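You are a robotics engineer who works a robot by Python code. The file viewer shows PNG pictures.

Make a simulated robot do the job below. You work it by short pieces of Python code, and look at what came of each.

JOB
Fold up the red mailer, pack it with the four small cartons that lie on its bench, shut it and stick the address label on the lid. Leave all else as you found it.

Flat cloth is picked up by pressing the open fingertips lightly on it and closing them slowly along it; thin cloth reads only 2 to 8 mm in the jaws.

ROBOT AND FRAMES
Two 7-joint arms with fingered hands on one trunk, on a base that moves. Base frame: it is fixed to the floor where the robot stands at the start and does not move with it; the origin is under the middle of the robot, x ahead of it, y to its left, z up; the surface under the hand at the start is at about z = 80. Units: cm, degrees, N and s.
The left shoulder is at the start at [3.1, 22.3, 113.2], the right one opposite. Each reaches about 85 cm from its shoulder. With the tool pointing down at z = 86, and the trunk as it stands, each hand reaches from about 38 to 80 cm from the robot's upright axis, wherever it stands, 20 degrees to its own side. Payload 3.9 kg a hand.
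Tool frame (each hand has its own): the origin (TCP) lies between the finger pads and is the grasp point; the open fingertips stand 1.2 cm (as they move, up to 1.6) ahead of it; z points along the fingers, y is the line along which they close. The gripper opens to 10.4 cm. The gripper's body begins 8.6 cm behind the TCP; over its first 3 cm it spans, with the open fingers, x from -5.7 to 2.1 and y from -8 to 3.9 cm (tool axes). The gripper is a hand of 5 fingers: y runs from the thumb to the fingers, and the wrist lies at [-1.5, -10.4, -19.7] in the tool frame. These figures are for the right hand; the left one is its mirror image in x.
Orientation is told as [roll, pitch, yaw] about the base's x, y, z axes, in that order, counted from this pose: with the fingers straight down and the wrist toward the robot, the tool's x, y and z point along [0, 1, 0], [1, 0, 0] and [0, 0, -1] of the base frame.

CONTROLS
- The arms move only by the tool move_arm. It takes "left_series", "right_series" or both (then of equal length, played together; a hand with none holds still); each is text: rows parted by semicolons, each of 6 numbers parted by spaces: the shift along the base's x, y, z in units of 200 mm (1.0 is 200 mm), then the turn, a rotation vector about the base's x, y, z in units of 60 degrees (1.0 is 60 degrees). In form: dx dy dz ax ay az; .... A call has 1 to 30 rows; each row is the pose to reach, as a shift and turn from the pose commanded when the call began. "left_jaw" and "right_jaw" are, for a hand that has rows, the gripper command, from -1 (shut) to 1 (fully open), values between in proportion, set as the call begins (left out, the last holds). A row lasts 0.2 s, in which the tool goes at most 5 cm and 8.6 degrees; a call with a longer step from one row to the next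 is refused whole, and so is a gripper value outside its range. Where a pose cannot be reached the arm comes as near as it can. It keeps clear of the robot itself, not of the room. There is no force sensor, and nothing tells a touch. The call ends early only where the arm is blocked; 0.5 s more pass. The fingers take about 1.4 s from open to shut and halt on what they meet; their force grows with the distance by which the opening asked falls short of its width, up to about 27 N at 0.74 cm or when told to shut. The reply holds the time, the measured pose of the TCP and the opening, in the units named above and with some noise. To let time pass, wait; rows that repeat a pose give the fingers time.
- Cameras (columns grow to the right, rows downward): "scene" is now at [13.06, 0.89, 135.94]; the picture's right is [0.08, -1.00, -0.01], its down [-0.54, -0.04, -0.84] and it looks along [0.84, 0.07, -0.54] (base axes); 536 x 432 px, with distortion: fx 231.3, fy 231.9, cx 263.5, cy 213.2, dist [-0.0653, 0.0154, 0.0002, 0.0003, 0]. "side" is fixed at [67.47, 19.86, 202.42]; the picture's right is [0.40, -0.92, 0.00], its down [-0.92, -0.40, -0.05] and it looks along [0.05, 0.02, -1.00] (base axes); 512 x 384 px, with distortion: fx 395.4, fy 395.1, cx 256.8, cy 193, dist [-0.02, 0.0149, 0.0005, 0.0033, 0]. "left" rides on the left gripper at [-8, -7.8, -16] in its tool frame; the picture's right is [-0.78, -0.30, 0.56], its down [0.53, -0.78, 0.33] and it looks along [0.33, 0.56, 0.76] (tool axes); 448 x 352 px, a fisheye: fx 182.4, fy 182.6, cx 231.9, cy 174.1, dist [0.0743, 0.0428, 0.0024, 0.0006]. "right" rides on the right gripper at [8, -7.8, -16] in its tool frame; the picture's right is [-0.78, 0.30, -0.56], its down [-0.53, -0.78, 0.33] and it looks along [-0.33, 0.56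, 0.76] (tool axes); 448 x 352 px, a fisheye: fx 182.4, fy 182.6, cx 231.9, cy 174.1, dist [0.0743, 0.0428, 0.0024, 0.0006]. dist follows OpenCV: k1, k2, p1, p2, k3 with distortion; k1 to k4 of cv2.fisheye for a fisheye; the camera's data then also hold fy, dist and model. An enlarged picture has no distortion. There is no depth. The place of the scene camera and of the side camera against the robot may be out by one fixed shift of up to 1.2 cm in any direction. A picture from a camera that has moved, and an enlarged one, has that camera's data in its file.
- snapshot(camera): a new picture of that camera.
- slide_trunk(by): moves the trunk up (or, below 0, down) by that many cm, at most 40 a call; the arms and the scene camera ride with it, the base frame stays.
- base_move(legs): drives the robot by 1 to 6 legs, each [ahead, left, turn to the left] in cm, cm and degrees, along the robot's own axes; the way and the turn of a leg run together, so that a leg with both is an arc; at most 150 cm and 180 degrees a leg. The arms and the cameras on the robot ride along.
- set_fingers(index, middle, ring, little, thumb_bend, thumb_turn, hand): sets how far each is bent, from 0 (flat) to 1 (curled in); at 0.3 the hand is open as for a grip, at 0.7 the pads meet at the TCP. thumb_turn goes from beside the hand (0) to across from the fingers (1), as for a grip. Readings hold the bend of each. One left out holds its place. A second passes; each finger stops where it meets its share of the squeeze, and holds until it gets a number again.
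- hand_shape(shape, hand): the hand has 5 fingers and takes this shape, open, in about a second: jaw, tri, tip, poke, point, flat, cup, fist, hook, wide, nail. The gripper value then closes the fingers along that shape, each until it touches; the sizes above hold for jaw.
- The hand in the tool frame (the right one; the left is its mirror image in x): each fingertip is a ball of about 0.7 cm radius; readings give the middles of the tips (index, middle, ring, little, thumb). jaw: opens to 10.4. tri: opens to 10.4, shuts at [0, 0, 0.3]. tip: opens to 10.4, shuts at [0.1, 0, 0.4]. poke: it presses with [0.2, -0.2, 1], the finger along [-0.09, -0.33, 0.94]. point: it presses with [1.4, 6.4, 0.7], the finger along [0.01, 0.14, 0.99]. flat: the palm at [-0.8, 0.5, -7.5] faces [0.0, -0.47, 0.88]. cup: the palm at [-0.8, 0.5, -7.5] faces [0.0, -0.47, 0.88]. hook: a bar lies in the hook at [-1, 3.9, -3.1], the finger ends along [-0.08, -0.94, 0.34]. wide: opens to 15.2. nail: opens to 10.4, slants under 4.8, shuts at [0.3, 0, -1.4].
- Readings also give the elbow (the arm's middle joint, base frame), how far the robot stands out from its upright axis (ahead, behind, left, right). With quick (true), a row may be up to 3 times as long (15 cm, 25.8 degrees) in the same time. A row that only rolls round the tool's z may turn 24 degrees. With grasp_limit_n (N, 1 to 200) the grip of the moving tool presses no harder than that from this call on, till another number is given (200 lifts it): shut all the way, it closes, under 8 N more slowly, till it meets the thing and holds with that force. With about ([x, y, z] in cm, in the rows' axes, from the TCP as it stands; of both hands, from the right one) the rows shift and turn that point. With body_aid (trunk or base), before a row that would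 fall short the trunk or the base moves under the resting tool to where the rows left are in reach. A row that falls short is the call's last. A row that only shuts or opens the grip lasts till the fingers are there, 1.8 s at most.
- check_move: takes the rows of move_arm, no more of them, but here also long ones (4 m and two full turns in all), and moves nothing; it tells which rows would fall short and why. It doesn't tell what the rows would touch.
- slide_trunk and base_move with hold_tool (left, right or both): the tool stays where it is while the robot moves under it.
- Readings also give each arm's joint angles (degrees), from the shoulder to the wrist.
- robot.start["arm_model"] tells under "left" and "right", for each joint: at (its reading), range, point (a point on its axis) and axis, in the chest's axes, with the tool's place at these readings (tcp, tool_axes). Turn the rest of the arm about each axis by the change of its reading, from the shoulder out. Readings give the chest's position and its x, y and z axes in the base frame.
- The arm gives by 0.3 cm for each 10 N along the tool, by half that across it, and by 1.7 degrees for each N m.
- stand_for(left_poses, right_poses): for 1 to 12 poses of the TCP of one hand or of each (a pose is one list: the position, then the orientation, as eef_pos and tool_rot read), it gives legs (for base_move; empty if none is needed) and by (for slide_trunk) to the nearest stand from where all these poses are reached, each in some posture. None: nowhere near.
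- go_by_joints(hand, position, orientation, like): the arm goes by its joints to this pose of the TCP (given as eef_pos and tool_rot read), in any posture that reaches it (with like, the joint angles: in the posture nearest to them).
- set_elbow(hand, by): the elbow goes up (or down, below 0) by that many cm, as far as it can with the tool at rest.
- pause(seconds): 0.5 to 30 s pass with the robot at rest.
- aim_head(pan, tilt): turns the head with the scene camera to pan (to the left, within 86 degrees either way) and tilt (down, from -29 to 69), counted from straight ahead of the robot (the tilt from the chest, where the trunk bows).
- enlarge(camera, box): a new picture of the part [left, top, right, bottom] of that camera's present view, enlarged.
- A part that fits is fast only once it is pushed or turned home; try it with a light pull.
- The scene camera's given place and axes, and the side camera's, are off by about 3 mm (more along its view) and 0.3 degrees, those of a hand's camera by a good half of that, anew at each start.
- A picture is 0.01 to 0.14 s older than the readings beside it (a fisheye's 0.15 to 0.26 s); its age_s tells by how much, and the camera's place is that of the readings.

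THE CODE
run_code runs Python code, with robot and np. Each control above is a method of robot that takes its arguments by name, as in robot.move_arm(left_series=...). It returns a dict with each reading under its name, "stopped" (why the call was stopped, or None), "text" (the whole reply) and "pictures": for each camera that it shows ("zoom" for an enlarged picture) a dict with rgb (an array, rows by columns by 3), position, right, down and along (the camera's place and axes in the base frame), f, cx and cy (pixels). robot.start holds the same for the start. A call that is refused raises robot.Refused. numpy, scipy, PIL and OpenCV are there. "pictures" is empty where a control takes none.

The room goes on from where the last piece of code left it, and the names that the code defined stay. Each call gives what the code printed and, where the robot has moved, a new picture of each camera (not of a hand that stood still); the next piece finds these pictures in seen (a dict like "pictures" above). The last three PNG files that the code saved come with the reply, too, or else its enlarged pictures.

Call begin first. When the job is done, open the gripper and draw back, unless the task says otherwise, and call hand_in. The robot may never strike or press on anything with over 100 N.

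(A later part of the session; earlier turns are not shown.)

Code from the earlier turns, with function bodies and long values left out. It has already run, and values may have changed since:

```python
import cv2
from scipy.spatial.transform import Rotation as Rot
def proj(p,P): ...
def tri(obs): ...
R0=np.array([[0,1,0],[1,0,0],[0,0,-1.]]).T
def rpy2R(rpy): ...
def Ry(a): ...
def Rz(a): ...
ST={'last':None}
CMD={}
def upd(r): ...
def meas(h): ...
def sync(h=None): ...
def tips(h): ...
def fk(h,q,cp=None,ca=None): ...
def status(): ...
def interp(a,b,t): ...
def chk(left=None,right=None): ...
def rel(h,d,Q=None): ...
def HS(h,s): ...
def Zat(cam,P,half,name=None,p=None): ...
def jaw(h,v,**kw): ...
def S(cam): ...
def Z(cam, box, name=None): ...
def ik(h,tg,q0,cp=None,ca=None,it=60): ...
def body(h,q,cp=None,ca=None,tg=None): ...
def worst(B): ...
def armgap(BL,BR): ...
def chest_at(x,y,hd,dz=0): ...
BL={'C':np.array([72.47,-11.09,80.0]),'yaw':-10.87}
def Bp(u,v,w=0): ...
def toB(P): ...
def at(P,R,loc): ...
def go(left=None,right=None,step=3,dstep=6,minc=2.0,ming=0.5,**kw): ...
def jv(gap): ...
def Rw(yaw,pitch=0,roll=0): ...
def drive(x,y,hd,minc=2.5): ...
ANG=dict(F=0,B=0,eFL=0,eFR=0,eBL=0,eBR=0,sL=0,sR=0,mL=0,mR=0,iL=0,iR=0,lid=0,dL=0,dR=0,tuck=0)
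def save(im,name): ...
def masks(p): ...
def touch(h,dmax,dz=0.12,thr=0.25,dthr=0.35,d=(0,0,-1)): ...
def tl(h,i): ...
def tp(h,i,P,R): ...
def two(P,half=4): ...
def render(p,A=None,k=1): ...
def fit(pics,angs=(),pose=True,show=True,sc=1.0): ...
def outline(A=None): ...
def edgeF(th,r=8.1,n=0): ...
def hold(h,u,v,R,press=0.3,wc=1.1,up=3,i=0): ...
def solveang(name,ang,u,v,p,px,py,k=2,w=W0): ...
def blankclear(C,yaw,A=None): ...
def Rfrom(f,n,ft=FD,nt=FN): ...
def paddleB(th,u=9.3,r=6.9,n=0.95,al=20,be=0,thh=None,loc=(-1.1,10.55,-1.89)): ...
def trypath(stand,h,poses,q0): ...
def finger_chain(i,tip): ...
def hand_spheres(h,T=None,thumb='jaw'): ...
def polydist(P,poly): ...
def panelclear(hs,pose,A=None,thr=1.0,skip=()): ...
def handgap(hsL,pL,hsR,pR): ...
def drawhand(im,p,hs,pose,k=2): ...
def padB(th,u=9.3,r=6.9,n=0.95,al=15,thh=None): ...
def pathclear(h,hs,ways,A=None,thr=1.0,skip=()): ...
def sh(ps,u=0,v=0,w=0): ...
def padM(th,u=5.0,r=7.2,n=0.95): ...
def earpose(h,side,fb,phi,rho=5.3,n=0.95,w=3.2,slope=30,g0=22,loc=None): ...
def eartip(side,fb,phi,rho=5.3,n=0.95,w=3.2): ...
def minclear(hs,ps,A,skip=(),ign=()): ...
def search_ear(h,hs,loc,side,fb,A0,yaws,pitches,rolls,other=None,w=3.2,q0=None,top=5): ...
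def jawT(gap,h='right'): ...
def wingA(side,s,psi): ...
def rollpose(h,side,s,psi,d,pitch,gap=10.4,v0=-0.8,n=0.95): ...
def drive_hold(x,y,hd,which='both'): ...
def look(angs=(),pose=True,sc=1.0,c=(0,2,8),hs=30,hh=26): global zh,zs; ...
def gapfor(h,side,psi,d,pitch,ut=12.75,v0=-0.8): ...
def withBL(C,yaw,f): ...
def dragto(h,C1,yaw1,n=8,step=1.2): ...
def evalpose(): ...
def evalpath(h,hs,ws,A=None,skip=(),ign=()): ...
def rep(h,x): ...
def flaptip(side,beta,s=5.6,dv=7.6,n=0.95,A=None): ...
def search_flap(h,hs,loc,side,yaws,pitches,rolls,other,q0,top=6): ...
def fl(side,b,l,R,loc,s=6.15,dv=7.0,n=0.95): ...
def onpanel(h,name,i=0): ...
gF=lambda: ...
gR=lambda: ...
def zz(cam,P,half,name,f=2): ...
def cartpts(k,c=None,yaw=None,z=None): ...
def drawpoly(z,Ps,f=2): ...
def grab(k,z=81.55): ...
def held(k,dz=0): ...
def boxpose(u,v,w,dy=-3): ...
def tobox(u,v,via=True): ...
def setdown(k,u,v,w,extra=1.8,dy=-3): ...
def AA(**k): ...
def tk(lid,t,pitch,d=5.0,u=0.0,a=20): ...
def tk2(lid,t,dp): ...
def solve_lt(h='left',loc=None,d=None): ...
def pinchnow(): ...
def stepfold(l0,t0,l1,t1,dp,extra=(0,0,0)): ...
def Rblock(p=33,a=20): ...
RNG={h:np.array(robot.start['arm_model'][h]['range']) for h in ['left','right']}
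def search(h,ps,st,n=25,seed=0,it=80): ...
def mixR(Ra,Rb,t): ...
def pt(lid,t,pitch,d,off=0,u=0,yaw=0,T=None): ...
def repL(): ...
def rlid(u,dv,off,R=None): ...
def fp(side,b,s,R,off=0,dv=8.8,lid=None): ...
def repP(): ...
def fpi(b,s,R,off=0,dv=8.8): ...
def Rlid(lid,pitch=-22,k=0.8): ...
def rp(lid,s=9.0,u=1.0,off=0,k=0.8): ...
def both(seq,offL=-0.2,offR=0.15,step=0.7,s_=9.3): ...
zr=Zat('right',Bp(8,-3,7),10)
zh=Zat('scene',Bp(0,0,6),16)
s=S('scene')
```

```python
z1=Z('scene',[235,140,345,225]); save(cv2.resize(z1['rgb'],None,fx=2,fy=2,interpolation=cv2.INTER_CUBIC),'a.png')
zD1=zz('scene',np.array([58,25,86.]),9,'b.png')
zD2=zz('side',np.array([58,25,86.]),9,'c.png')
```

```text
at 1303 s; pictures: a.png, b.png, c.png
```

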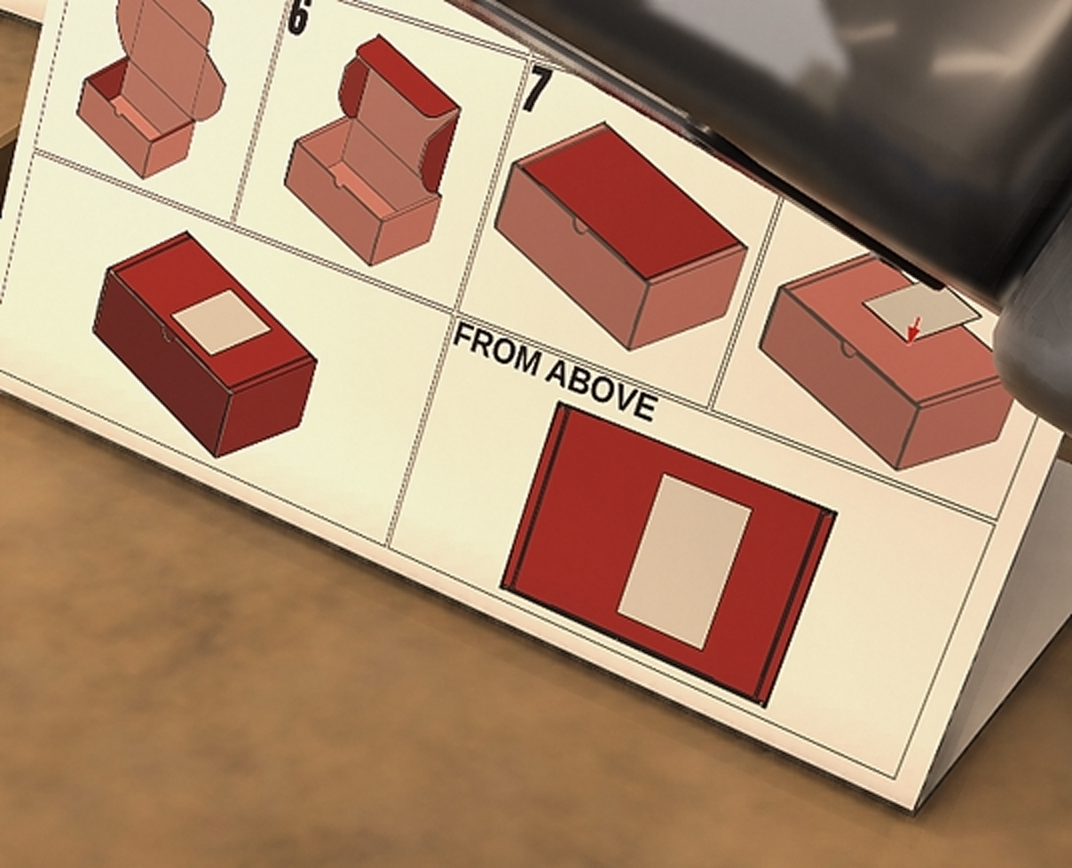

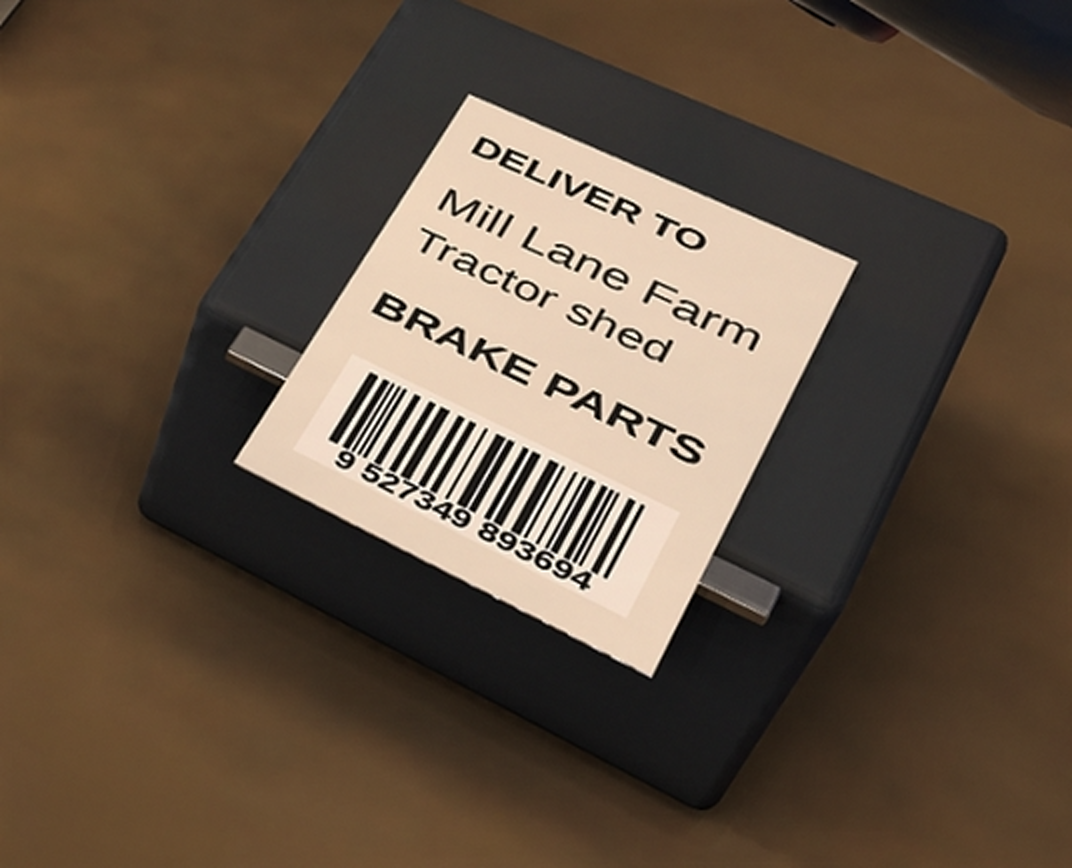

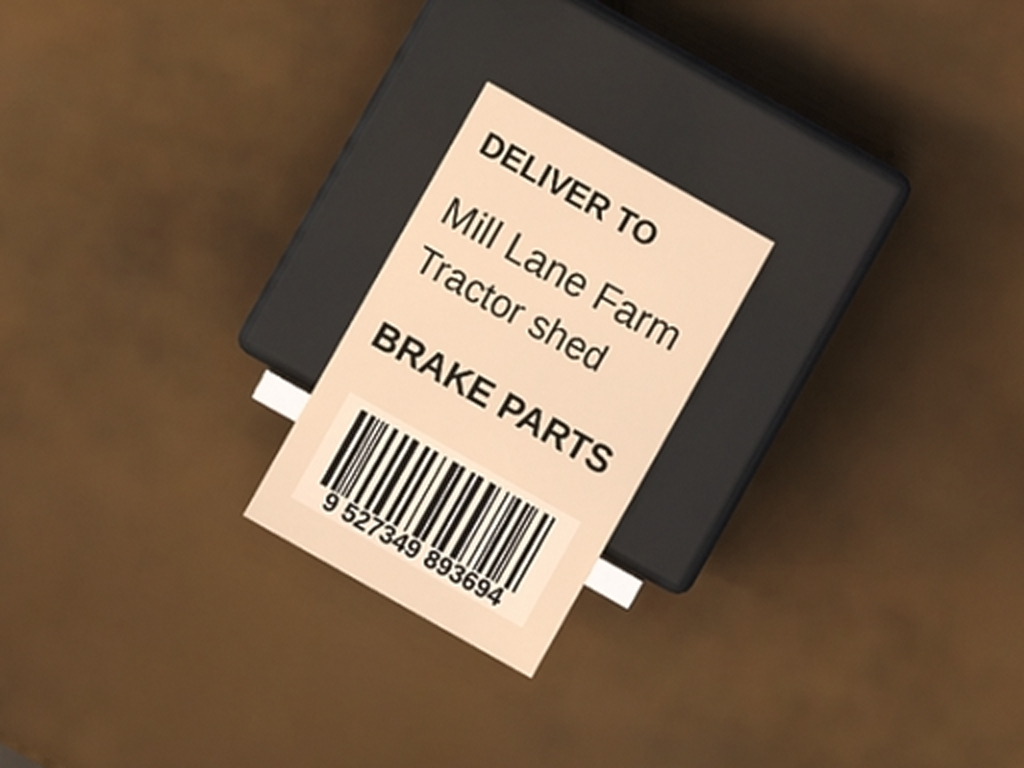

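```python
H=cv2.getPerspectiveTransform(np.float32([[559,402],[837,513],[766,708],[501,588]]),np.float32([[-11.95,7.85],[11.95,7.85],[11.95,-7.85],[-11.95,-7.85]]))
Lc=cv2.perspectiveTransform(np.float32([[[664,474],[751,510],[702,649],[618,611]]]),H)[0]; print(Lc,Lc.mean(0))
a=[(469,95),(857,262),(655,677),(235,462)]; b=[(486,82),(775,242),(532,678),(244,514)]
LC=[]
for (u1,v1),(u2,v2) in zip(a,b):
    r=tri([(zD1,u1/2-0.25,v1/2-0.25),(zD2,u2/2-0.25,v2/2-0.25)]); print(r); LC.append(r[0] if isinstance(r,tuple) else r)
LC=np.array(LC); print([np.linalg.norm(LC[i]-LC[(i+1)%4]) for i in range(4)])
for (u1,v1),(u2,v2) in zip([(226,349),(767,618),(1005,235),(838,608)],[(253,397),(628,608),(908,187),(685,591)]):
    print(tri([(zD1,u1/2-0.25,v1/2-0.25),(zD2,u2/2-0.25,v2/2-0.25)]))
```

```text
[[-1.77  5.71]
 [ 5.7   5.67]
 [ 5.67 -5.68]
 [-1.8  -5.63]] [1.95 0.02]
(array([64.29, 28.21, 87.84]), [0.06, 0.06])
(array([63.56, 20.66, 87.81]), [0.09, 0.09])
(array([52.21, 21.79, 87.91]), [0.06, 0.06])
(array([53.01, 29.35, 87.87]), [0.06, 0.06])
[np.float64(7.590870967628069), np.float64(11.40754210441279), np.float64(7.608737453262058), np.float64(11.343461316678374)]
(array([55.53, 30.3 , 87.79]), [0.1, 0.1])
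(array([54.52, 20.4 , 87.74]), [0.06, 0.06])
(array([65.93, 18.34, 87.53]), [0.09, 0.09])
(array([55.4 , 19.38, 87.67]), [0.08, 0.08])
at 1303 s; pictures: none, as the robot has not moved
```

```python
LCEN=LC.mean(0); ax=(LC[0]+LC[1]-LC[2]-LC[3]); LYAW=np.degrees(np.arctan2(ax[1],ax[0])); print(LCEN,LYAW)
def Rpu(psi,tau=0): return Rw(psi,-90+tau)@np.diag([-1.,-1,1])
ex=np.array([np.cos(np.radians(LYAW)),np.sin(np.radians(LYAW)),0])
ppick=(LCEN-ex*(5.7-1.2+0.35),Rpu(LYAW))
tau=20
far=Bp(1.95,5.7,8.4); Rp=Rpu(BL['yaw'],tau); pplace=(far-Rp[:,2]*(11.4-1.2+0.35),Rp)
print(ppick[0],pplace[0])
for st in [(7.47,22.34,-14.3,0),(2,20,-14.3,0),(2,14,-20,0),(5,22,-14.3,-8)]:
    print(st)
    for ps in (ppick,pplace):
        r=search('left',ps,st,n=16)
        for x in r[:3]: print('   ',x)
        print()
```

```text
[58.27 25.   87.86] -5.731994450558268
[53.44 25.49 87.86] [53.12 -1.67 92.01]
(7.47, 22.34, -14.3, 0)
    (3.1, 11, (3.1, 'table', 'h2'), [27, 29, -57, 133, -14, -100, -115], [32.0, 54.0, 86.0])
    (3.1, 11, (3.1, 'table', 'h2'), [2, 2, -30, 133, -30, -85, -152], [16.0, 43.0, 80.0])
    (3.1, 11, (3.1, 'table', 'h2'), [55, 37, -85, 133, 0, -103, -89], [41.0, 55.0, 96.0])

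    (7.2, 27, (7.2, 'disp', 'elbow'), [57, 6, -49, 94, -127, 88, -8], [42.0, 39.0, 94.0])
    (5.9, 21, (5.9, 'table', 'elbow'), [52, 2, -42, 94, -133, 94, -12], [40.0, 37.0, 92.0])
    (5.5, 17, (5.5, 'table', 'elbow'), [48, -3, -36, 94, -139, 98, -17], [38.0, 34.0, 91.0])

(2, 20, -14.3, 0)
    (3.1, 16, (3.1, 'table', 'h2'), [28, 33, -49, 128, -6, -91, -118], [27.0, 54.0, 88.0])
    (3.1, 16, (3.1, 'table', 'h2'), [9, 9, -24, 128, -18, -84, -149], [16.0, 44.0, 81.0])
    (3.1, 16, (3.1, 'table', 'h2'), [61, 44, -86, 128, 7, -91, -88], [36.0, 56.0, 100.0])

    (np.float64(9.409020286960986), 28, (9.9, 'table', 'elbow'), [59, 9, -45, 87, -123, 87, -17], [38.0, 37.0, 95.0])
    (np.float64(8.46862179906399), 25, (9.4, 'table', 'elbow'), [57, 7, -41, 87, -126, 90, -19], [37.0, 36.0, 94.0])
    (np.float64(6.1775551565272435), 19, (8.8, 'table', 'elbow'), [52, 0, -32, 87, -136, 96, -24], [35.0, 33.0, 92.0])

(2, 14, -20, 0)
    (np.float64(2.373091788217247), 7, (3.1, 'table', 'h2'), [58, 63, -87, 137, 4, -85, -84], [35.0, 56.0, 103.0])
    (np.float64(2.3677768599161007), 7, (3.1, 'table', 'h2'), [-1, 20, -11, 137, -9, -82, -148], [16.0, 44.0, 82.0])
    (np.float64(2.3526851119436003), 7, (3.1, 'table', 'h2'), [11, 46, -31, 137, -3, -85, -118], [24.0, 54.0, 90.0])

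    (8.0, 25, (8.0, 'table', 'elbow'), [52, 23, -38, 101, -119, 90, -15], [39.0, 37.0, 94.0])
    (7.6, 24, (7.6, 'table', 'elbow'), [51, 22, -36, 101, -120, 91, -16], [38.0, 36.0, 93.0])
    (np.float64(3.525816750003235), 11, (6.4, 'table', 'elbow'), [43, 9, -20, 101, -134, 104, -26], [35.0, 30.0, 89.0])

(5, 22, -14.3, -8)
    (np.float64(2.4338921757242247), 7, (3.1, 'table', 'h2'), [18, 0, -28, 137, -24, -103, -157], [22.0, 40.0, 74.0])
    (np.float64(2.4297124701550197), 7, (3.1, 'table', 'h2'), [21, 5, -31, 137, -20, -105, -151], [25.0, 42.0, 74.0])
    (np.float64(2.3837575933672213), 7, (3.1, 'table', 'h2'), [64, 37, -76, 137, 15, -108, -93], [41.0, 55.0, 92.0])

    (np.float64(6.731674508523241), 20, (10.1, 'disp', 'h2'), [125, 10, -127, 90, -46, 31, -16], [42.0, 40.0, 121.0])
    (6.1, 27, (6.1, 'disp', 'elbow'), [72, 10, -53, 90, -113, 88, -4], [44.0, 39.0, 94.0])
    (4.3, 20, (4.3, 'table', 'elbow'), [67, 5, -44, 90, -120, 95, -7], [43.0, 37.0, 91.0])
at 1303 s; pictures: none, as the robot has not moved
```

```python
def LF(c,yaw,tilt=0):
    R=Rz(yaw)@Ry(tilt); return (np.array(c,float),R)   # label frame: x along text-up, z normal
def handon(L,delta,s=-4.5,y=0):
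    Rl=Rz(delta)@Rpu(0); P=L[0]+L[1]@np.array([s,y,0]); R=L[1]@Rl
    return at(P,R,[0,0,0.35])
def placeL(tau,h=0,u=1.95):
    R=Rz(BL['yaw'])@Ry(tau); far=Bp(u,5.7,8.25+h); return (far-R@np.array([5.7,0,0]),R)
L0=LF(LCEN,LYAW)
def follow(poses,q,st):
    cp,ca=chest_at(*st); m=99; wv=(99,); E=0
    cur=poses[0]
    for tg in poses[1:]:
        for t in np.linspace(0,1,7)[1:]:
            q,e=ik('left',interp(cur,tg,t),q,cp,ca,it=40); E=max(E,e)
            m=min(m,np.minimum(q-RNG['left'][:,0],RNG['left'][:,1]-q).min()); wv=min(wv,worst(body('left',q,cp,ca)))
        cur=tg
    return round(m),round(E,1),wv,np.round(q).astype(int).tolist()
for delta in (0,20,35):
    pk=handon(L0,delta); pl=handon(placeL(20),delta)
    for st in [(2,20,-14.3,0),(4,26,-25,0),(7.5,28,-14.3,0)]:
        r=search('left',pk,st,n=8)
        out=[]
        for x in r[:4]:
            out.append((follow([pk,(pk[0]+[0,0,8],pk[1]),(pl[0]+[0,0,6],pl[1]),pl],np.array(x[3],float),st),x[3]))
        out.sort(key=lambda o:(o[0][1]>0.3,-o[0][0]))
        print(delta,st,out[0] if out else None)
```

```text
0 (2, 20, -14.3, 0) ((0, np.float64(2.5), (4.4, 'disp', 'h2'), [99, 21, -105, 92, 86, -43, -172]), [28, 33, -49, 128, -6, -91, -118])
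0 (4, 26, -25, 0) ((0, np.float64(0.1), (4.4, 'table', 'h2'), [95, 25, -99, 92, 86, -48, -172]), [30, 34, -55, 131, -11, -103, -108])
0 (7.5, 28, -14.3, 0) ((0, np.float64(0.3), (4.4, 'table', 'h2'), [98, 7, -103, 84, 90, -45, -172]), [35, 20, -65, 126, -14, -104, -111])
20 (2, 20, -14.3, 0) ((0, np.float64(0.0), (3.3, 'disp', 'h2'), [57, 8, -52, 97, 38, -87, -172]), [13, -3, -28, 119, -41, -92, -138])
20 (4, 26, -25, 0) ((1, np.float64(0.0), (3.3, 'disp', 'h2'), [128, 0, -144, 99, 72, -20, -108]), [117, 1, -147, 120, 60, -81, -16])
20 (7.5, 28, -14.3, 0) ((1, np.float64(0.0), (3.3, 'disp', 'h2'), [130, -19, -143, 91, 91, -13, -118]), [124, -23, -147, 113, 70, -67, -14])
35 (2, 20, -14.3, 0) ((2, np.float64(0.0), (1.8, 'disp', 'h2'), [124, -5, -136, 98, 64, -34, -97]), [117, -4, -146, 108, 68, -77, -21])
35 (4, 26, -25, 0) ((1, np.float64(0.0), (1.8, 'disp', 'h2'), [123, -2, -136, 99, 65, -41, -92]), [117, -4, -147, 109, 77, -79, -16])
35 (7.5, 28, -14.3, 0) ((2, np.float64(0.0), (1.8, 'disp', 'h2'), [123, -18, -131, 90, 73, -39, -98]), [120, -22, -144, 102, 85, -74, -19])
at 1303 s; pictures: none, as the robot has not moved
```

```python
st=(3,23,-18,0); cp,ca=chest_at(*st)
for delta in (0,10,18):
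    pk=handon(L0,delta); pl=handon(placeL(20),delta)
    for q0 in ([30,34,-55,131,-11,-103,-108],[61,44,-86,128,7,-91,-88],[85,40,-110,128,25,-88,-65],[100,25,-128,128,40,-85,-45]):
        q,e=ik('left',pk,np.array(q0,float),cp,ca,it=200)
        print(delta,np.round(q).astype(int),round(e,1),np.round(body('left',q,cp,ca)[3,:3]),follow([pk,(pk[0]+[0,0,8],pk[1]),(pl[0]+[0,0,6],pl[1]),pl],q,st))
```

```text
0 [  32   34  -55  129   -8  -97 -111] 0.0 [32. 55. 89.] (0, np.float64(1.4), (4.4, 'table', 'h2'), [101, 20, -108, 91, 90, -41, -172])
0 [ 60  41 -86 129   6 -98 -86] 0.0 [40. 56. 99.] (0, np.float64(1.4), (4.4, 'table', 'h2'), [101, 20, -108, 91, 90, -41, -172])
0 [  85   38 -114  129   16  -94  -65] 0.0 [ 44.  53. 108.] (0, np.float64(1.4), (4.4, 'table', 'h2'), [101, 20, -108, 91, 90, -41, -172])
0 [ 104   27 -135  129   24  -87  -46] 0.0 [ 45.  47. 117.] (0, np.float64(1.4), (4.4, 'table', 'h2'), [101, 20, -108, 91, 90, -41, -172])
10 [  34   26  -56  124  -13 -106 -108] 0.0 [32. 51. 87.] (0, np.float64(0.0), (4.0, 'disp', 'h2'), [67, 16, -63, 93, 56, -76, -172])
10 [  60   35  -84  124    6 -108  -81] 0.0 [40. 52. 97.] (0, np.float64(0.0), (4.0, 'disp', 'h2'), [81, 20, -81, 93, 66, -63, -164])
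10 [  84   32 -110  124   22 -102  -59] 0.0 [ 45.  49. 107.] (8, np.float64(0.0), (4.0, 'disp', 'h2'), [97, 19, -102, 93, 76, -48, -158])
10 [ 102   23 -130  124   33  -93  -41] 0.0 [ 46.  44. 116.] (11, np.float64(0.0), (4.0, 'disp', 'h2'), [113, 13, -124, 93, 90, -30, -155])
18 [  35   21  -56  120  -17 -112 -105] 0.0 [32. 48. 87.] (0, np.float64(0.0), (3.5, 'disp', 'h2'), [56, 7, -50, 96, 37, -88, -172])
18 [  59   30  -83  120    7 -115  -78] 0.0 [40. 49. 96.] (0, np.float64(0.0), (3.4, 'disp', 'h2'), [92, 18, -97, 96, 63, -57, -145])
18 [  83   28 -108  120   27 -108  -55] 0.0 [ 45.  47. 107.] (2, np.float64(0.0), (3.5, 'disp', 'h2'), [95, 18, -100, 96, 65, -54, -144])
18 [ 100   19 -127  120   40  -97  -38] 0.0 [ 46.  42. 115.] (16, np.float64(0.0), (3.5, 'disp', 'h2'), [110, 12, -120, 96, 73, -38, -135])
at 1303 s; pictures: none, as the robot has not moved
```

```python
sync(); upd(robot.aim_head(pan=5,tilt=50))
upd(robot.set_elbow(hand='right',by=-6)); sync('right')
go(right=(np.array([44,-12,97.]),Rw(0,-30)),quiet=True)
print(ST['last']['right_joint angles'],worst(body('right',ST['last']['right_joint angles'])))
drive(-10,26,-18)
HS('left','tri'); upd(robot.pause(seconds=0.5)); print(ST['last']['left_fingertips'],ST['last']['left_bend'],ST['last']['left_finger_gap'])
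jaw('left',-1,grasp_limit_n=10); upd(robot.pause(seconds=0.7)); print(ST['last']['left_fingertips'],ST['last']['left_bend'],ST['last']['left_finger_gap'])
jaw('left',jv(3)); upd(robot.pause(seconds=0.7)); print(ST['last']['left_fingertips'],ST['last']['left_bend'],ST['last']['left_finger_gap'])
```

```text
[13.2, 31.3, 6.5, 142.1, 34.4, -77.9, 12.7] (14.2, 'wall', 'elbow')
drive end [(36.8, 'disp', 'h2'), (16.3, 'wall', 'elbow')]
left pos [ 23.81  15.31 108.12] rpy [  0.1 -14.9 -53.9] gap 10.15 q [113  37 -79 138  67 -74  72] elb [ 30.  55. 122.] err [0. 0. 0.] 0.0deg
right pos [ 24.23 -10.41  97.11] rpy [ -0.1 -29.8  -3.7] gap 4.67 q [ 13  31   7 142  35 -78  13] elb [-13. -14.  85.] err [0. 0. 0.] 0.0deg
base [-10.39, 25.9, -18.1] chest [-10.99, 26.08, 113.09] t 1308.6 stopped None
[[-0.86, 5.83, 0.28], [0.83, 6.01, 0.37], [2.45, -0.73, -5.31], [3.61, -0.83, -6.24], [0.0, -5.97, 0.17]] [0.31, 0.3, 0.94, 0.96, 0.3, 0.97] 10.16
[[-0.91, 0.29, 0.45], [0.89, 0.38, 0.3], [2.47, -0.74, -6.46], [3.59, -0.67, -7.02], [0.02, -0.31, 0.13]] [0.71, 0.71, 1.0, 1.0, 0.7, 1.0] 0.0
[[-0.92, 2.27, 0.43], [0.94, 2.26, 0.41], [2.56, -0.76, -5.62], [3.57, -0.85, -6.2], [0.0, -2.27, 0.26]] [0.58, 0.59, 0.95, 0.96, 0.57, 1.0] 3.17
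at 1317 s; pictures: scene, right, left, side
```

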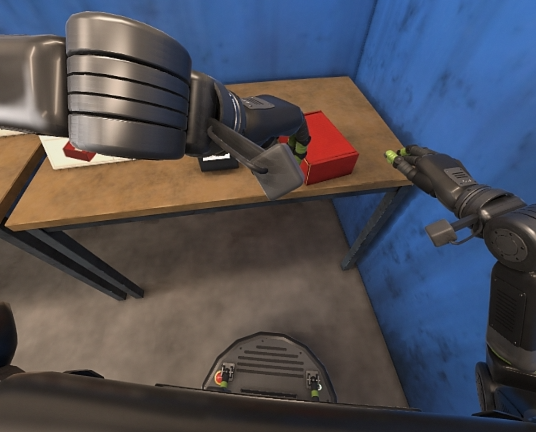

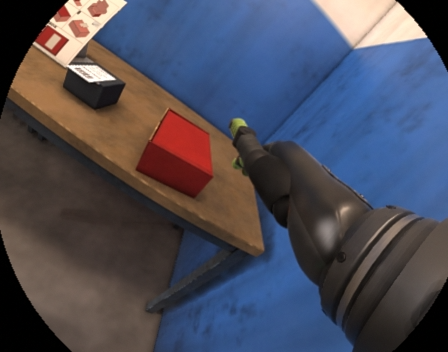

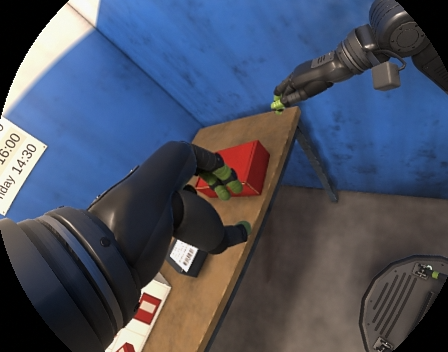

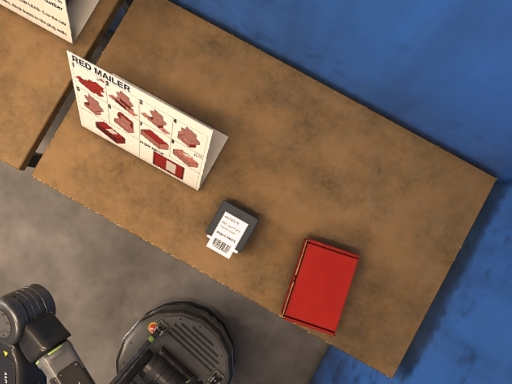

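```python
DELTA=12
pk=handon(L0,DELTA); print(pk[0])
pre=(pk[0]-ex*5+[0,0,6],pk[1])
tg=(pre[0]+[-13.4,2.9,0],pre[1])
q,e=ik('left',tg,np.array([100,23,-128,124,33,-93,-41.]),it=300); print(np.round(q),e,np.round(body('left',q)[3,:3]))
def R2rpy(R): return Rot.from_matrix(R@R0.T).as_euler('xyz',degrees=True)
print(R2rpy(tg[1]),np.abs(rpy2R(R2rpy(tg[1]))-tg[1]).max())
q0=np.array(ST['last']['left_joint angles'])
for t in np.linspace(0,1,6):
    qq=q0+(q-q0)*t; B=body('left',qq); print(np.round(fk('left',qq)[0]),worst(B),armgap(B,body('right',ST['last']['right_joint angles'])))
r=upd(robot.go_by_joints(hand='left',position=[float(x) for x in tg[0]],orientation=[float(x) for x in R2rpy(tg[1])],like=[float(x) for x in q])); sync(); status()
```

```text
[53.44 25.41 87.86]
[ 106.   22. -121.  136.   45. -105.  -39.] 0.0009064610348324962 [ 32.  47. 118.]
solution.py:74: UserWarning: Gimbal lock detected. Setting third angle to zero since it is not possible to uniquely determine all angles.
[173.73  90.     0.  ] 3.944064274188537e-16
[ 24.  15. 108.] (36.8, 'disp', 'h2') (19.0, 'h2', 'cam')
[ 27.  18. 102.] (32.4, 'disp', 'h2') (17.5, 'h2', 'cam')
[30. 22. 99.] (27.9, 'table', 'h2') (17.9, 'h2', 'cam')
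[32. 25. 96.] (23.7, 'table', 'h2') (18.5, 'wrist', 'cam')
[34. 27. 95.] (20.6, 'table', 'h2') (17.8, 'wrist', 'cam')
[35. 29. 94.] (18.5, 'table', 'h2') (18.3, 'wrist', 'cam')
left pos [35.08 28.77 93.71] rpy [-31.6  89.8 154.6] gap 3.17 q [ 106   22 -121  136   45 -105  -38] elb [ 32.  47. 118.] err [0. 0. 0.] 0.0deg
right pos [ 24.2  -10.46  96.87] rpy [ -0.1 -29.8  -3.7] gap 4.67 q [ 13  31   7 142  35 -78  13] elb [-13. -14.  85.] err [0. 0. 0.] 0.0deg
base [-10.4, 25.9, -18.1] chest [-10.95, 26.06, 113.08] t 1319.8 stopped None
at 1320 s; pictures: scene, left, side
```

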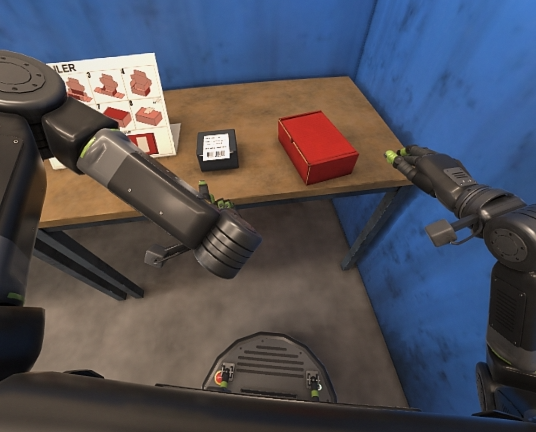

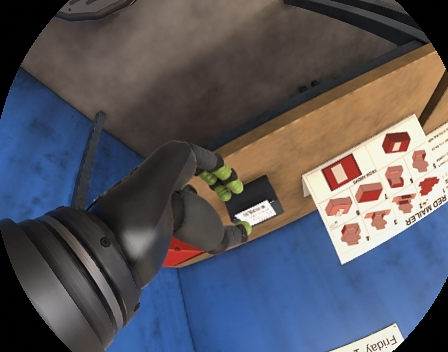

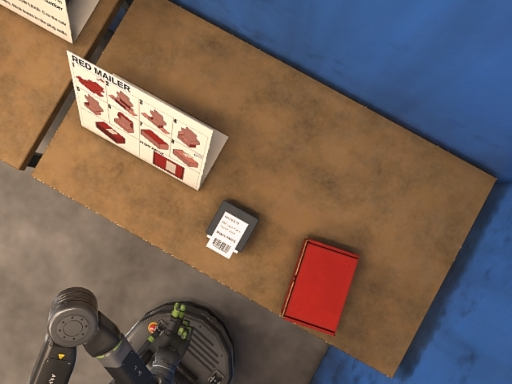

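```python
print(np.degrees(Rot.from_matrix(meas('left')[1]@tg[1].T).magnitude()))
HS('right','flat'); HS('right','point'); upd(robot.pause(seconds=0.5)); print(ST['last']['right_fingertips'])
drive(3,23,-18)
w=[(pk[0]-ex*5+[0,0,3],pk[1]),(pk[0]-ex*3.5,pk[1])]
print(chk(left=w+[pk]))
go(left=w,step=1.5)
print(tips('left'))
zl=zz('left',LCEN-ex*4,7,'a.png'); zs=zz('side',LCEN-ex*3,9,'b.png'); zr=zz('right',LCEN-ex*4,9,'c.png')
```

```text
0.2112457101551074
[[1.4, 6.33, 0.04], [-0.95, -0.85, -5.74], [-2.43, -0.87, -6.31], [-3.67, -0.97, -6.58], [1.81, 3.07, -2.65]]
drive end [(10.0, 'table', 'h2'), (14.4, 'wall', 'elbow')]
left pos [48.93 25.94 93.76] rpy [   7.4   89.8 -166.2] gap 3.17 q [ 106   22 -121  136   45 -105  -38] elb [ 46.  44. 118.] err [0. 0. 0.] 0.0deg
right pos [ 38.26 -13.32  96.96] rpy [ -0.3 -29.9  -3.6] gap 0.00 q [ 13  31   7 142  35 -78  13] elb [  0. -18.  86.] err [0. 0. 0.] 0.0deg
base [3.85, 23.01, -18.1] chest [3.07, 23.06, 113.07] t 1323.8 stopped None
every row is in reach
left fingertips at the last pose, as now bent (base frame): [[53.7, 26.3, 85.7], [53.9, 24.6, 85.7], [48.1, 22.3, 88.6], [47.7, 21.1, 88.7], [53.7, 25.4, 90.2]]
plan {'left': (3.7, 'table', 'h2')} {'left': 0} (18.4, 'wrist', 'cam') {'left': array([  99,   20, -128,  130,   36, -102,  -36])}
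left pos [49.85 25.8  87.71] rpy [   8.2   89.8 -165.4] gap 3.17 q [  99   20 -128  130   36 -102  -36] elb [ 46.  42. 114.] err [-0.11  0.04 -0.15] 0.2deg
right pos [ 38.23 -13.31  96.99] rpy [ -0.3 -29.9  -3.6] gap 0.00 q [ 13  31   7 142  35 -78  13] elb [  0. -18.  86.] err [-0.03  0.01  0.03] 0.0deg
base [3.87, 23.01, -18.1] chest [3.04, 23.06, 113.07] t 1325.5 stopped None
  clearance left (3.6, 'table', 'h2')
[[50.17 26.76 85.44]
 [50.35 24.91 85.45]
 [44.55 22.63 88.49]
 [44.09 21.56 88.58]
 [50.12 25.83 89.98]]
at 1325 s; pictures: scene, right, left, side, a.png, b.png, c.png
```

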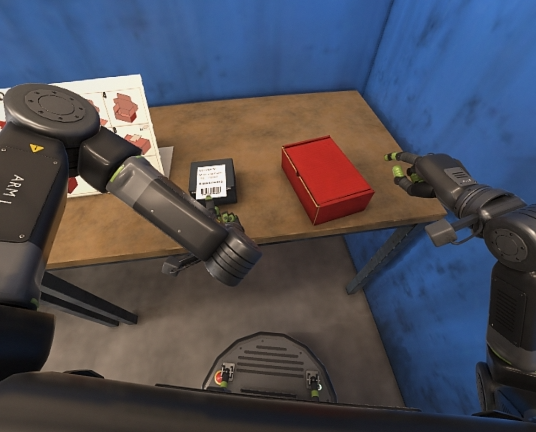

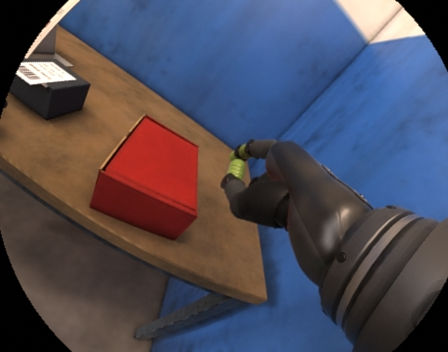

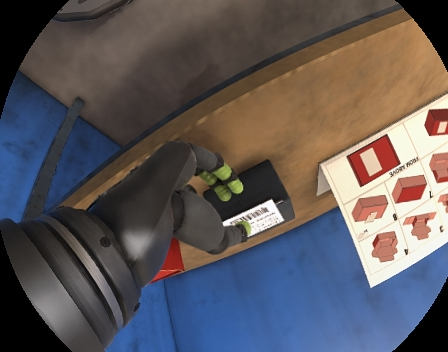

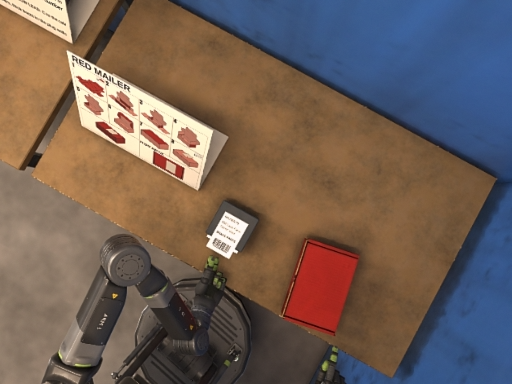

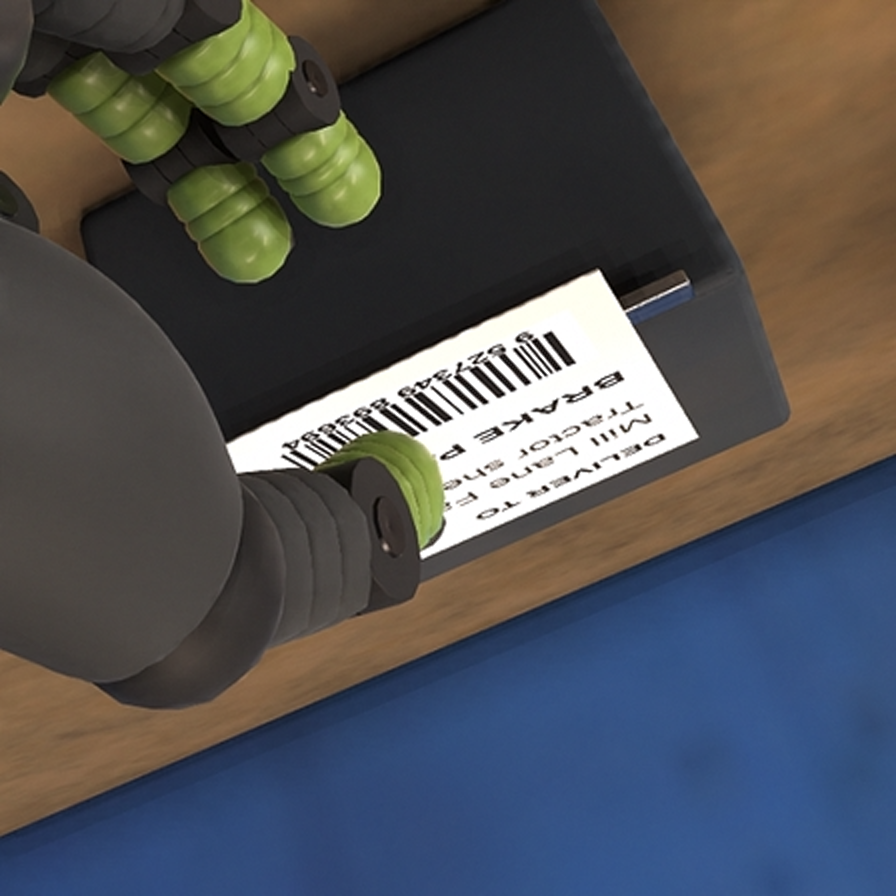

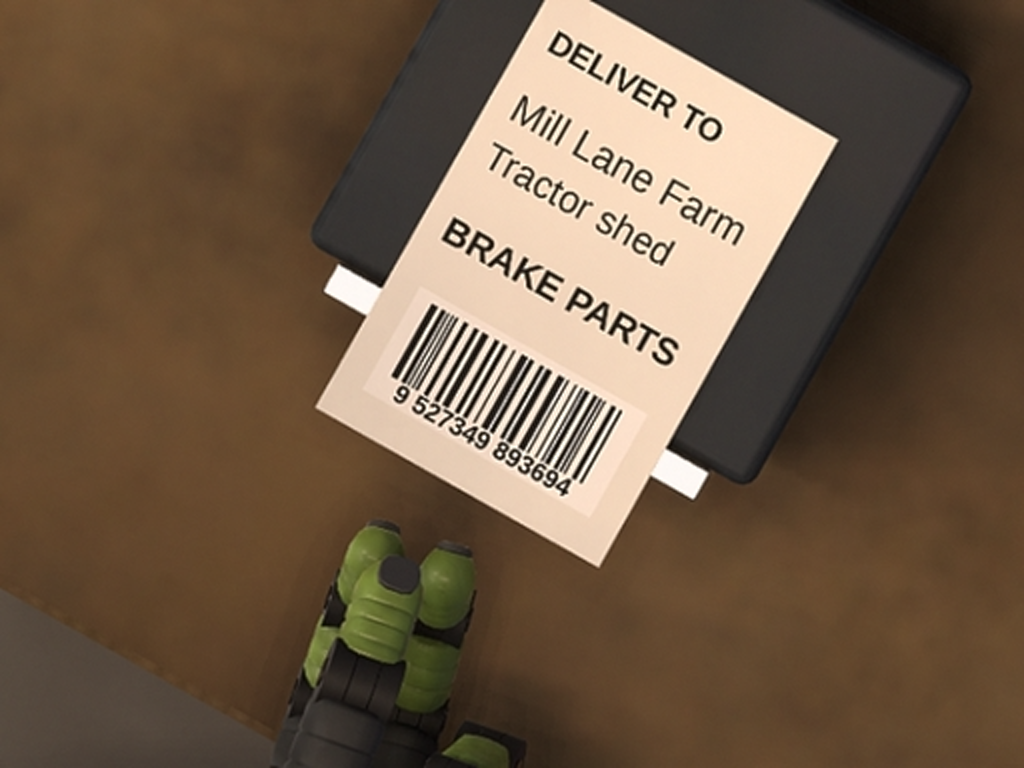

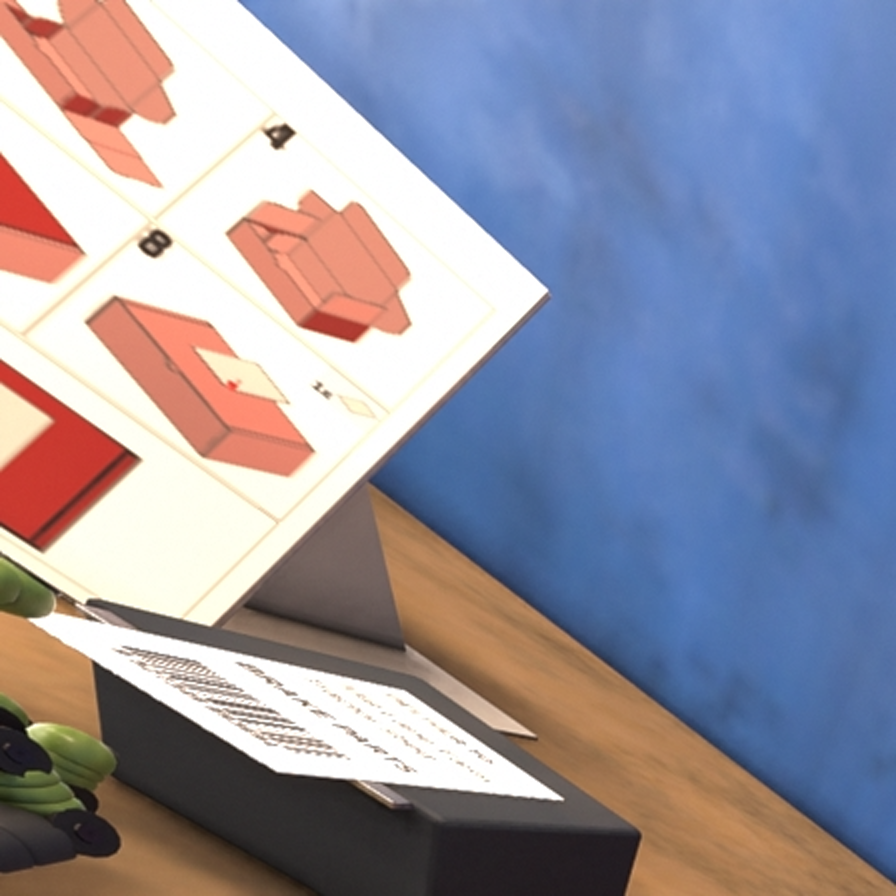

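```python
h2=lambda p,u,v:(p,u/2-0.25,v/2-0.25)
print('BL',tri([h2(zl,598,270),h2(zs,317,406)]),'BR',tri([h2(zr,277,771),h2(zs,599,567)]),'TR',tri([h2(zr,562,799),h2(zs,838,139)]))
print(proj(zl,LC)*2+0.5, proj(zr,LC)*2+0.5, proj(zs,tips('left'))*2+0.5)
sync('left')
go(left=pk,step=0.8,quiet=True); print(tips('left'),meas('left')[0]-CMD['left'][0])
zl=zz('left',LCEN-ex*4,6,'a.png'); zs=zz('side',LCEN-ex*3,9,'b.png'); zr=zz('right',LCEN-ex*5,7,'c.png')
```

```text
BL (array([52.98, 29.26, 87.52]), [0.06, 0.06]) BR (array([52.2 , 21.73, 87.43]), [0.06, 0.06]) TR (array([63.53, 20.6 , 87.46]), [0.01, 0.01])
[[712.9  446.1 ]
 [408.94 577.94]
 [190.35 486.05]
 [617.35 285.96]] [[401.13 681.04]
 [562.92 792.64]
 [272.44 756.7 ]
 [-10.85 582.57]] [[379.43 551.34]
 [453.78 575.13]
 [430.07 862.11]
 [464.01 899.99]
 [392.35 591.65]]
  clearance left (3.1, 'table', 'h2')
[[53.82 26.14 85.7 ]
 [54.   24.28 85.72]
 [48.16 22.04 88.7 ]
 [47.69 20.97 88.79]
 [53.72 25.21 90.24]] [ 0.04 -0.23  0.11]
at 1327 s; pictures: scene, left, side, a.png, b.png, c.png
```

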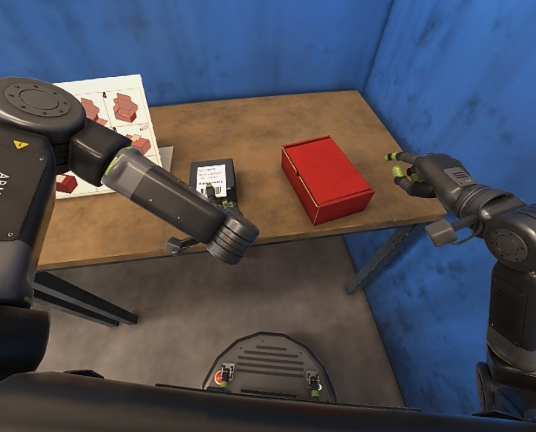

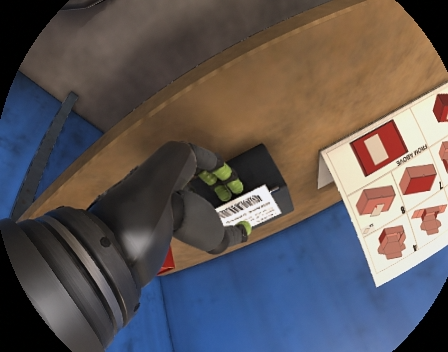

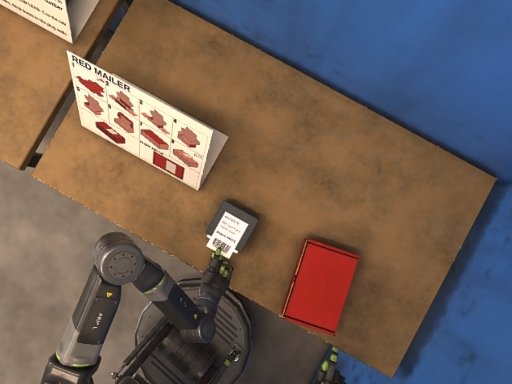

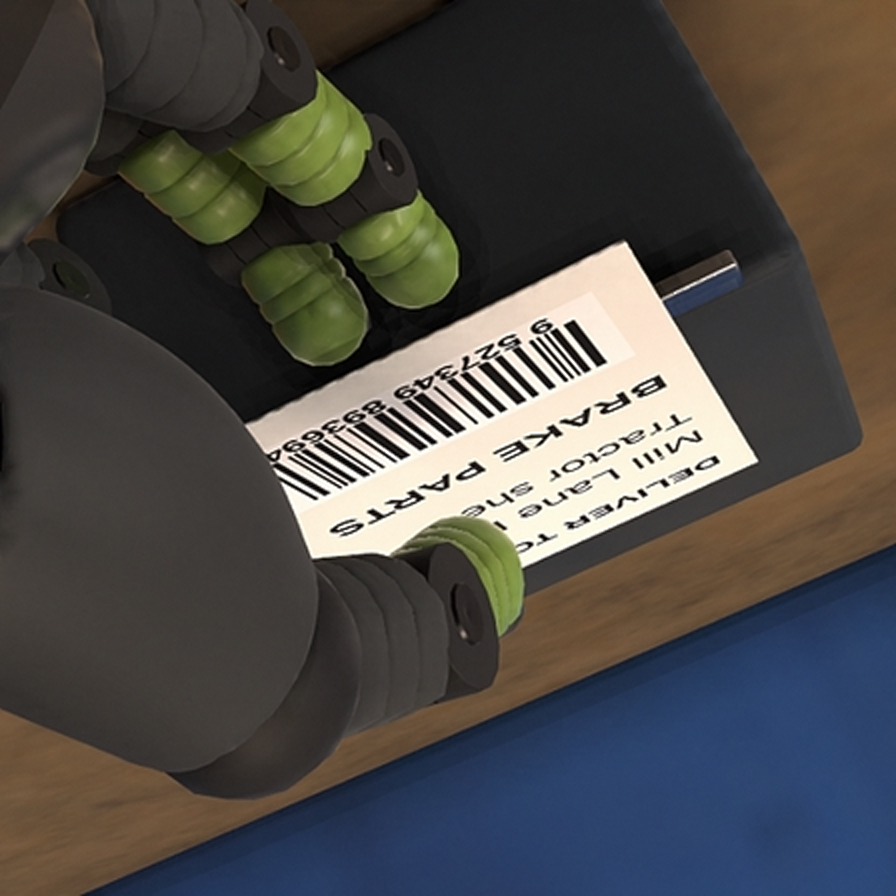

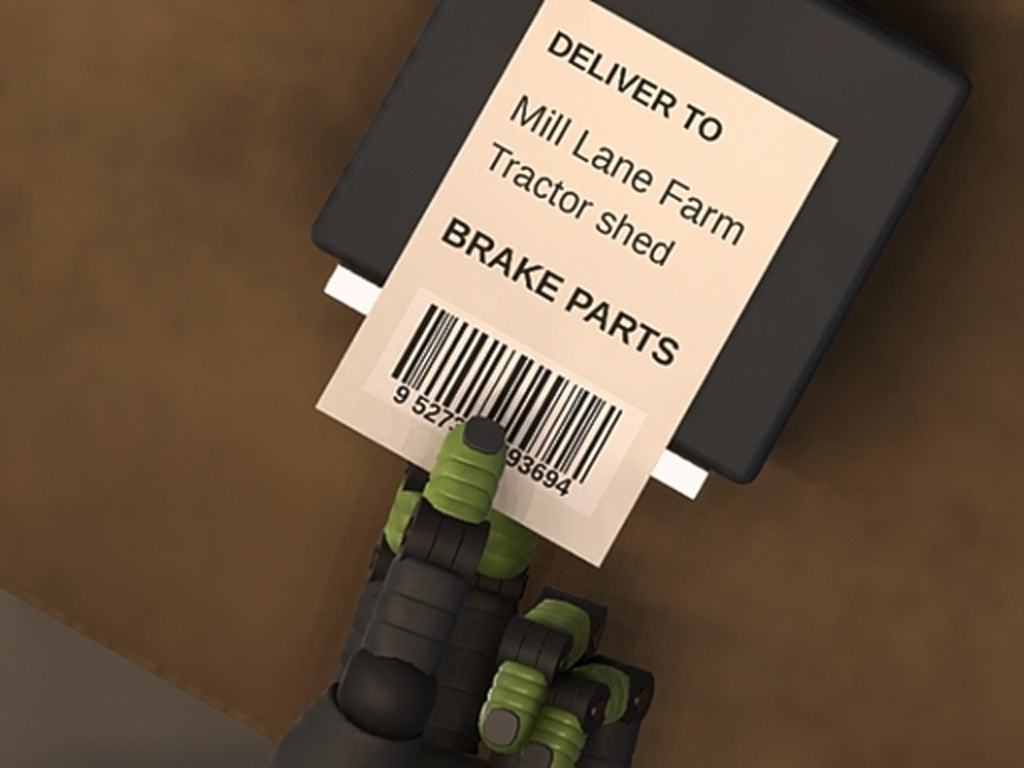

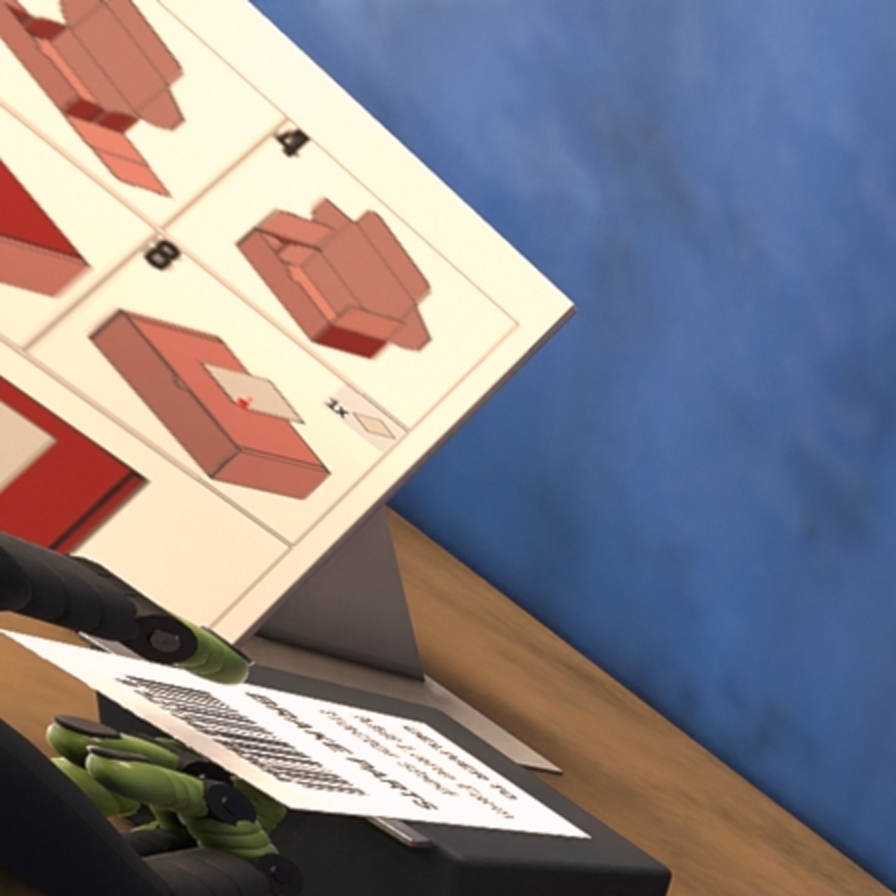

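```python
sync('left')
go(left=(np.array([pk[0][0],pk[0][1]+0.05,87.58]),pk[1]),step=0.5,quiet=True); print(meas('left')[0])
jaw('left',jv(1.2),grasp_limit_n=12); upd(robot.pause(seconds=0.5)); print(tips('left')[[0,1,4]])
jaw('left',-1,grasp_limit_n=12); upd(robot.pause(seconds=1.0)); print(ST['last']['left_fingertips'],ST['last']['left_finger_gap'],meas('left')[0]-CMD['left'][0])
zl=zz('left',LCEN-ex*3,7,'a.png'); zs=zz('side',LCEN,10,'b.png'); zr=zz('right',LCEN-ex*2,8,'c.png')
```

```text
clearance left (2.7, 'table', 'h2')
[53.53 25.59 87.6 ]
[[53.85 26.5  86.19]
 [54.02 24.63 86.25]
 [53.79 25.55 88.93]]
[[-0.8, 0.35, 0.44], [0.95, 0.46, 0.38], [2.49, -0.6, -6.5], [3.77, -0.64, -7.04], [-0.02, -0.53, 0.23]] 0.01 [0.11 0.11 0.01]
at 1333 s; pictures: scene, left, side, a.png, b.png, c.png
```

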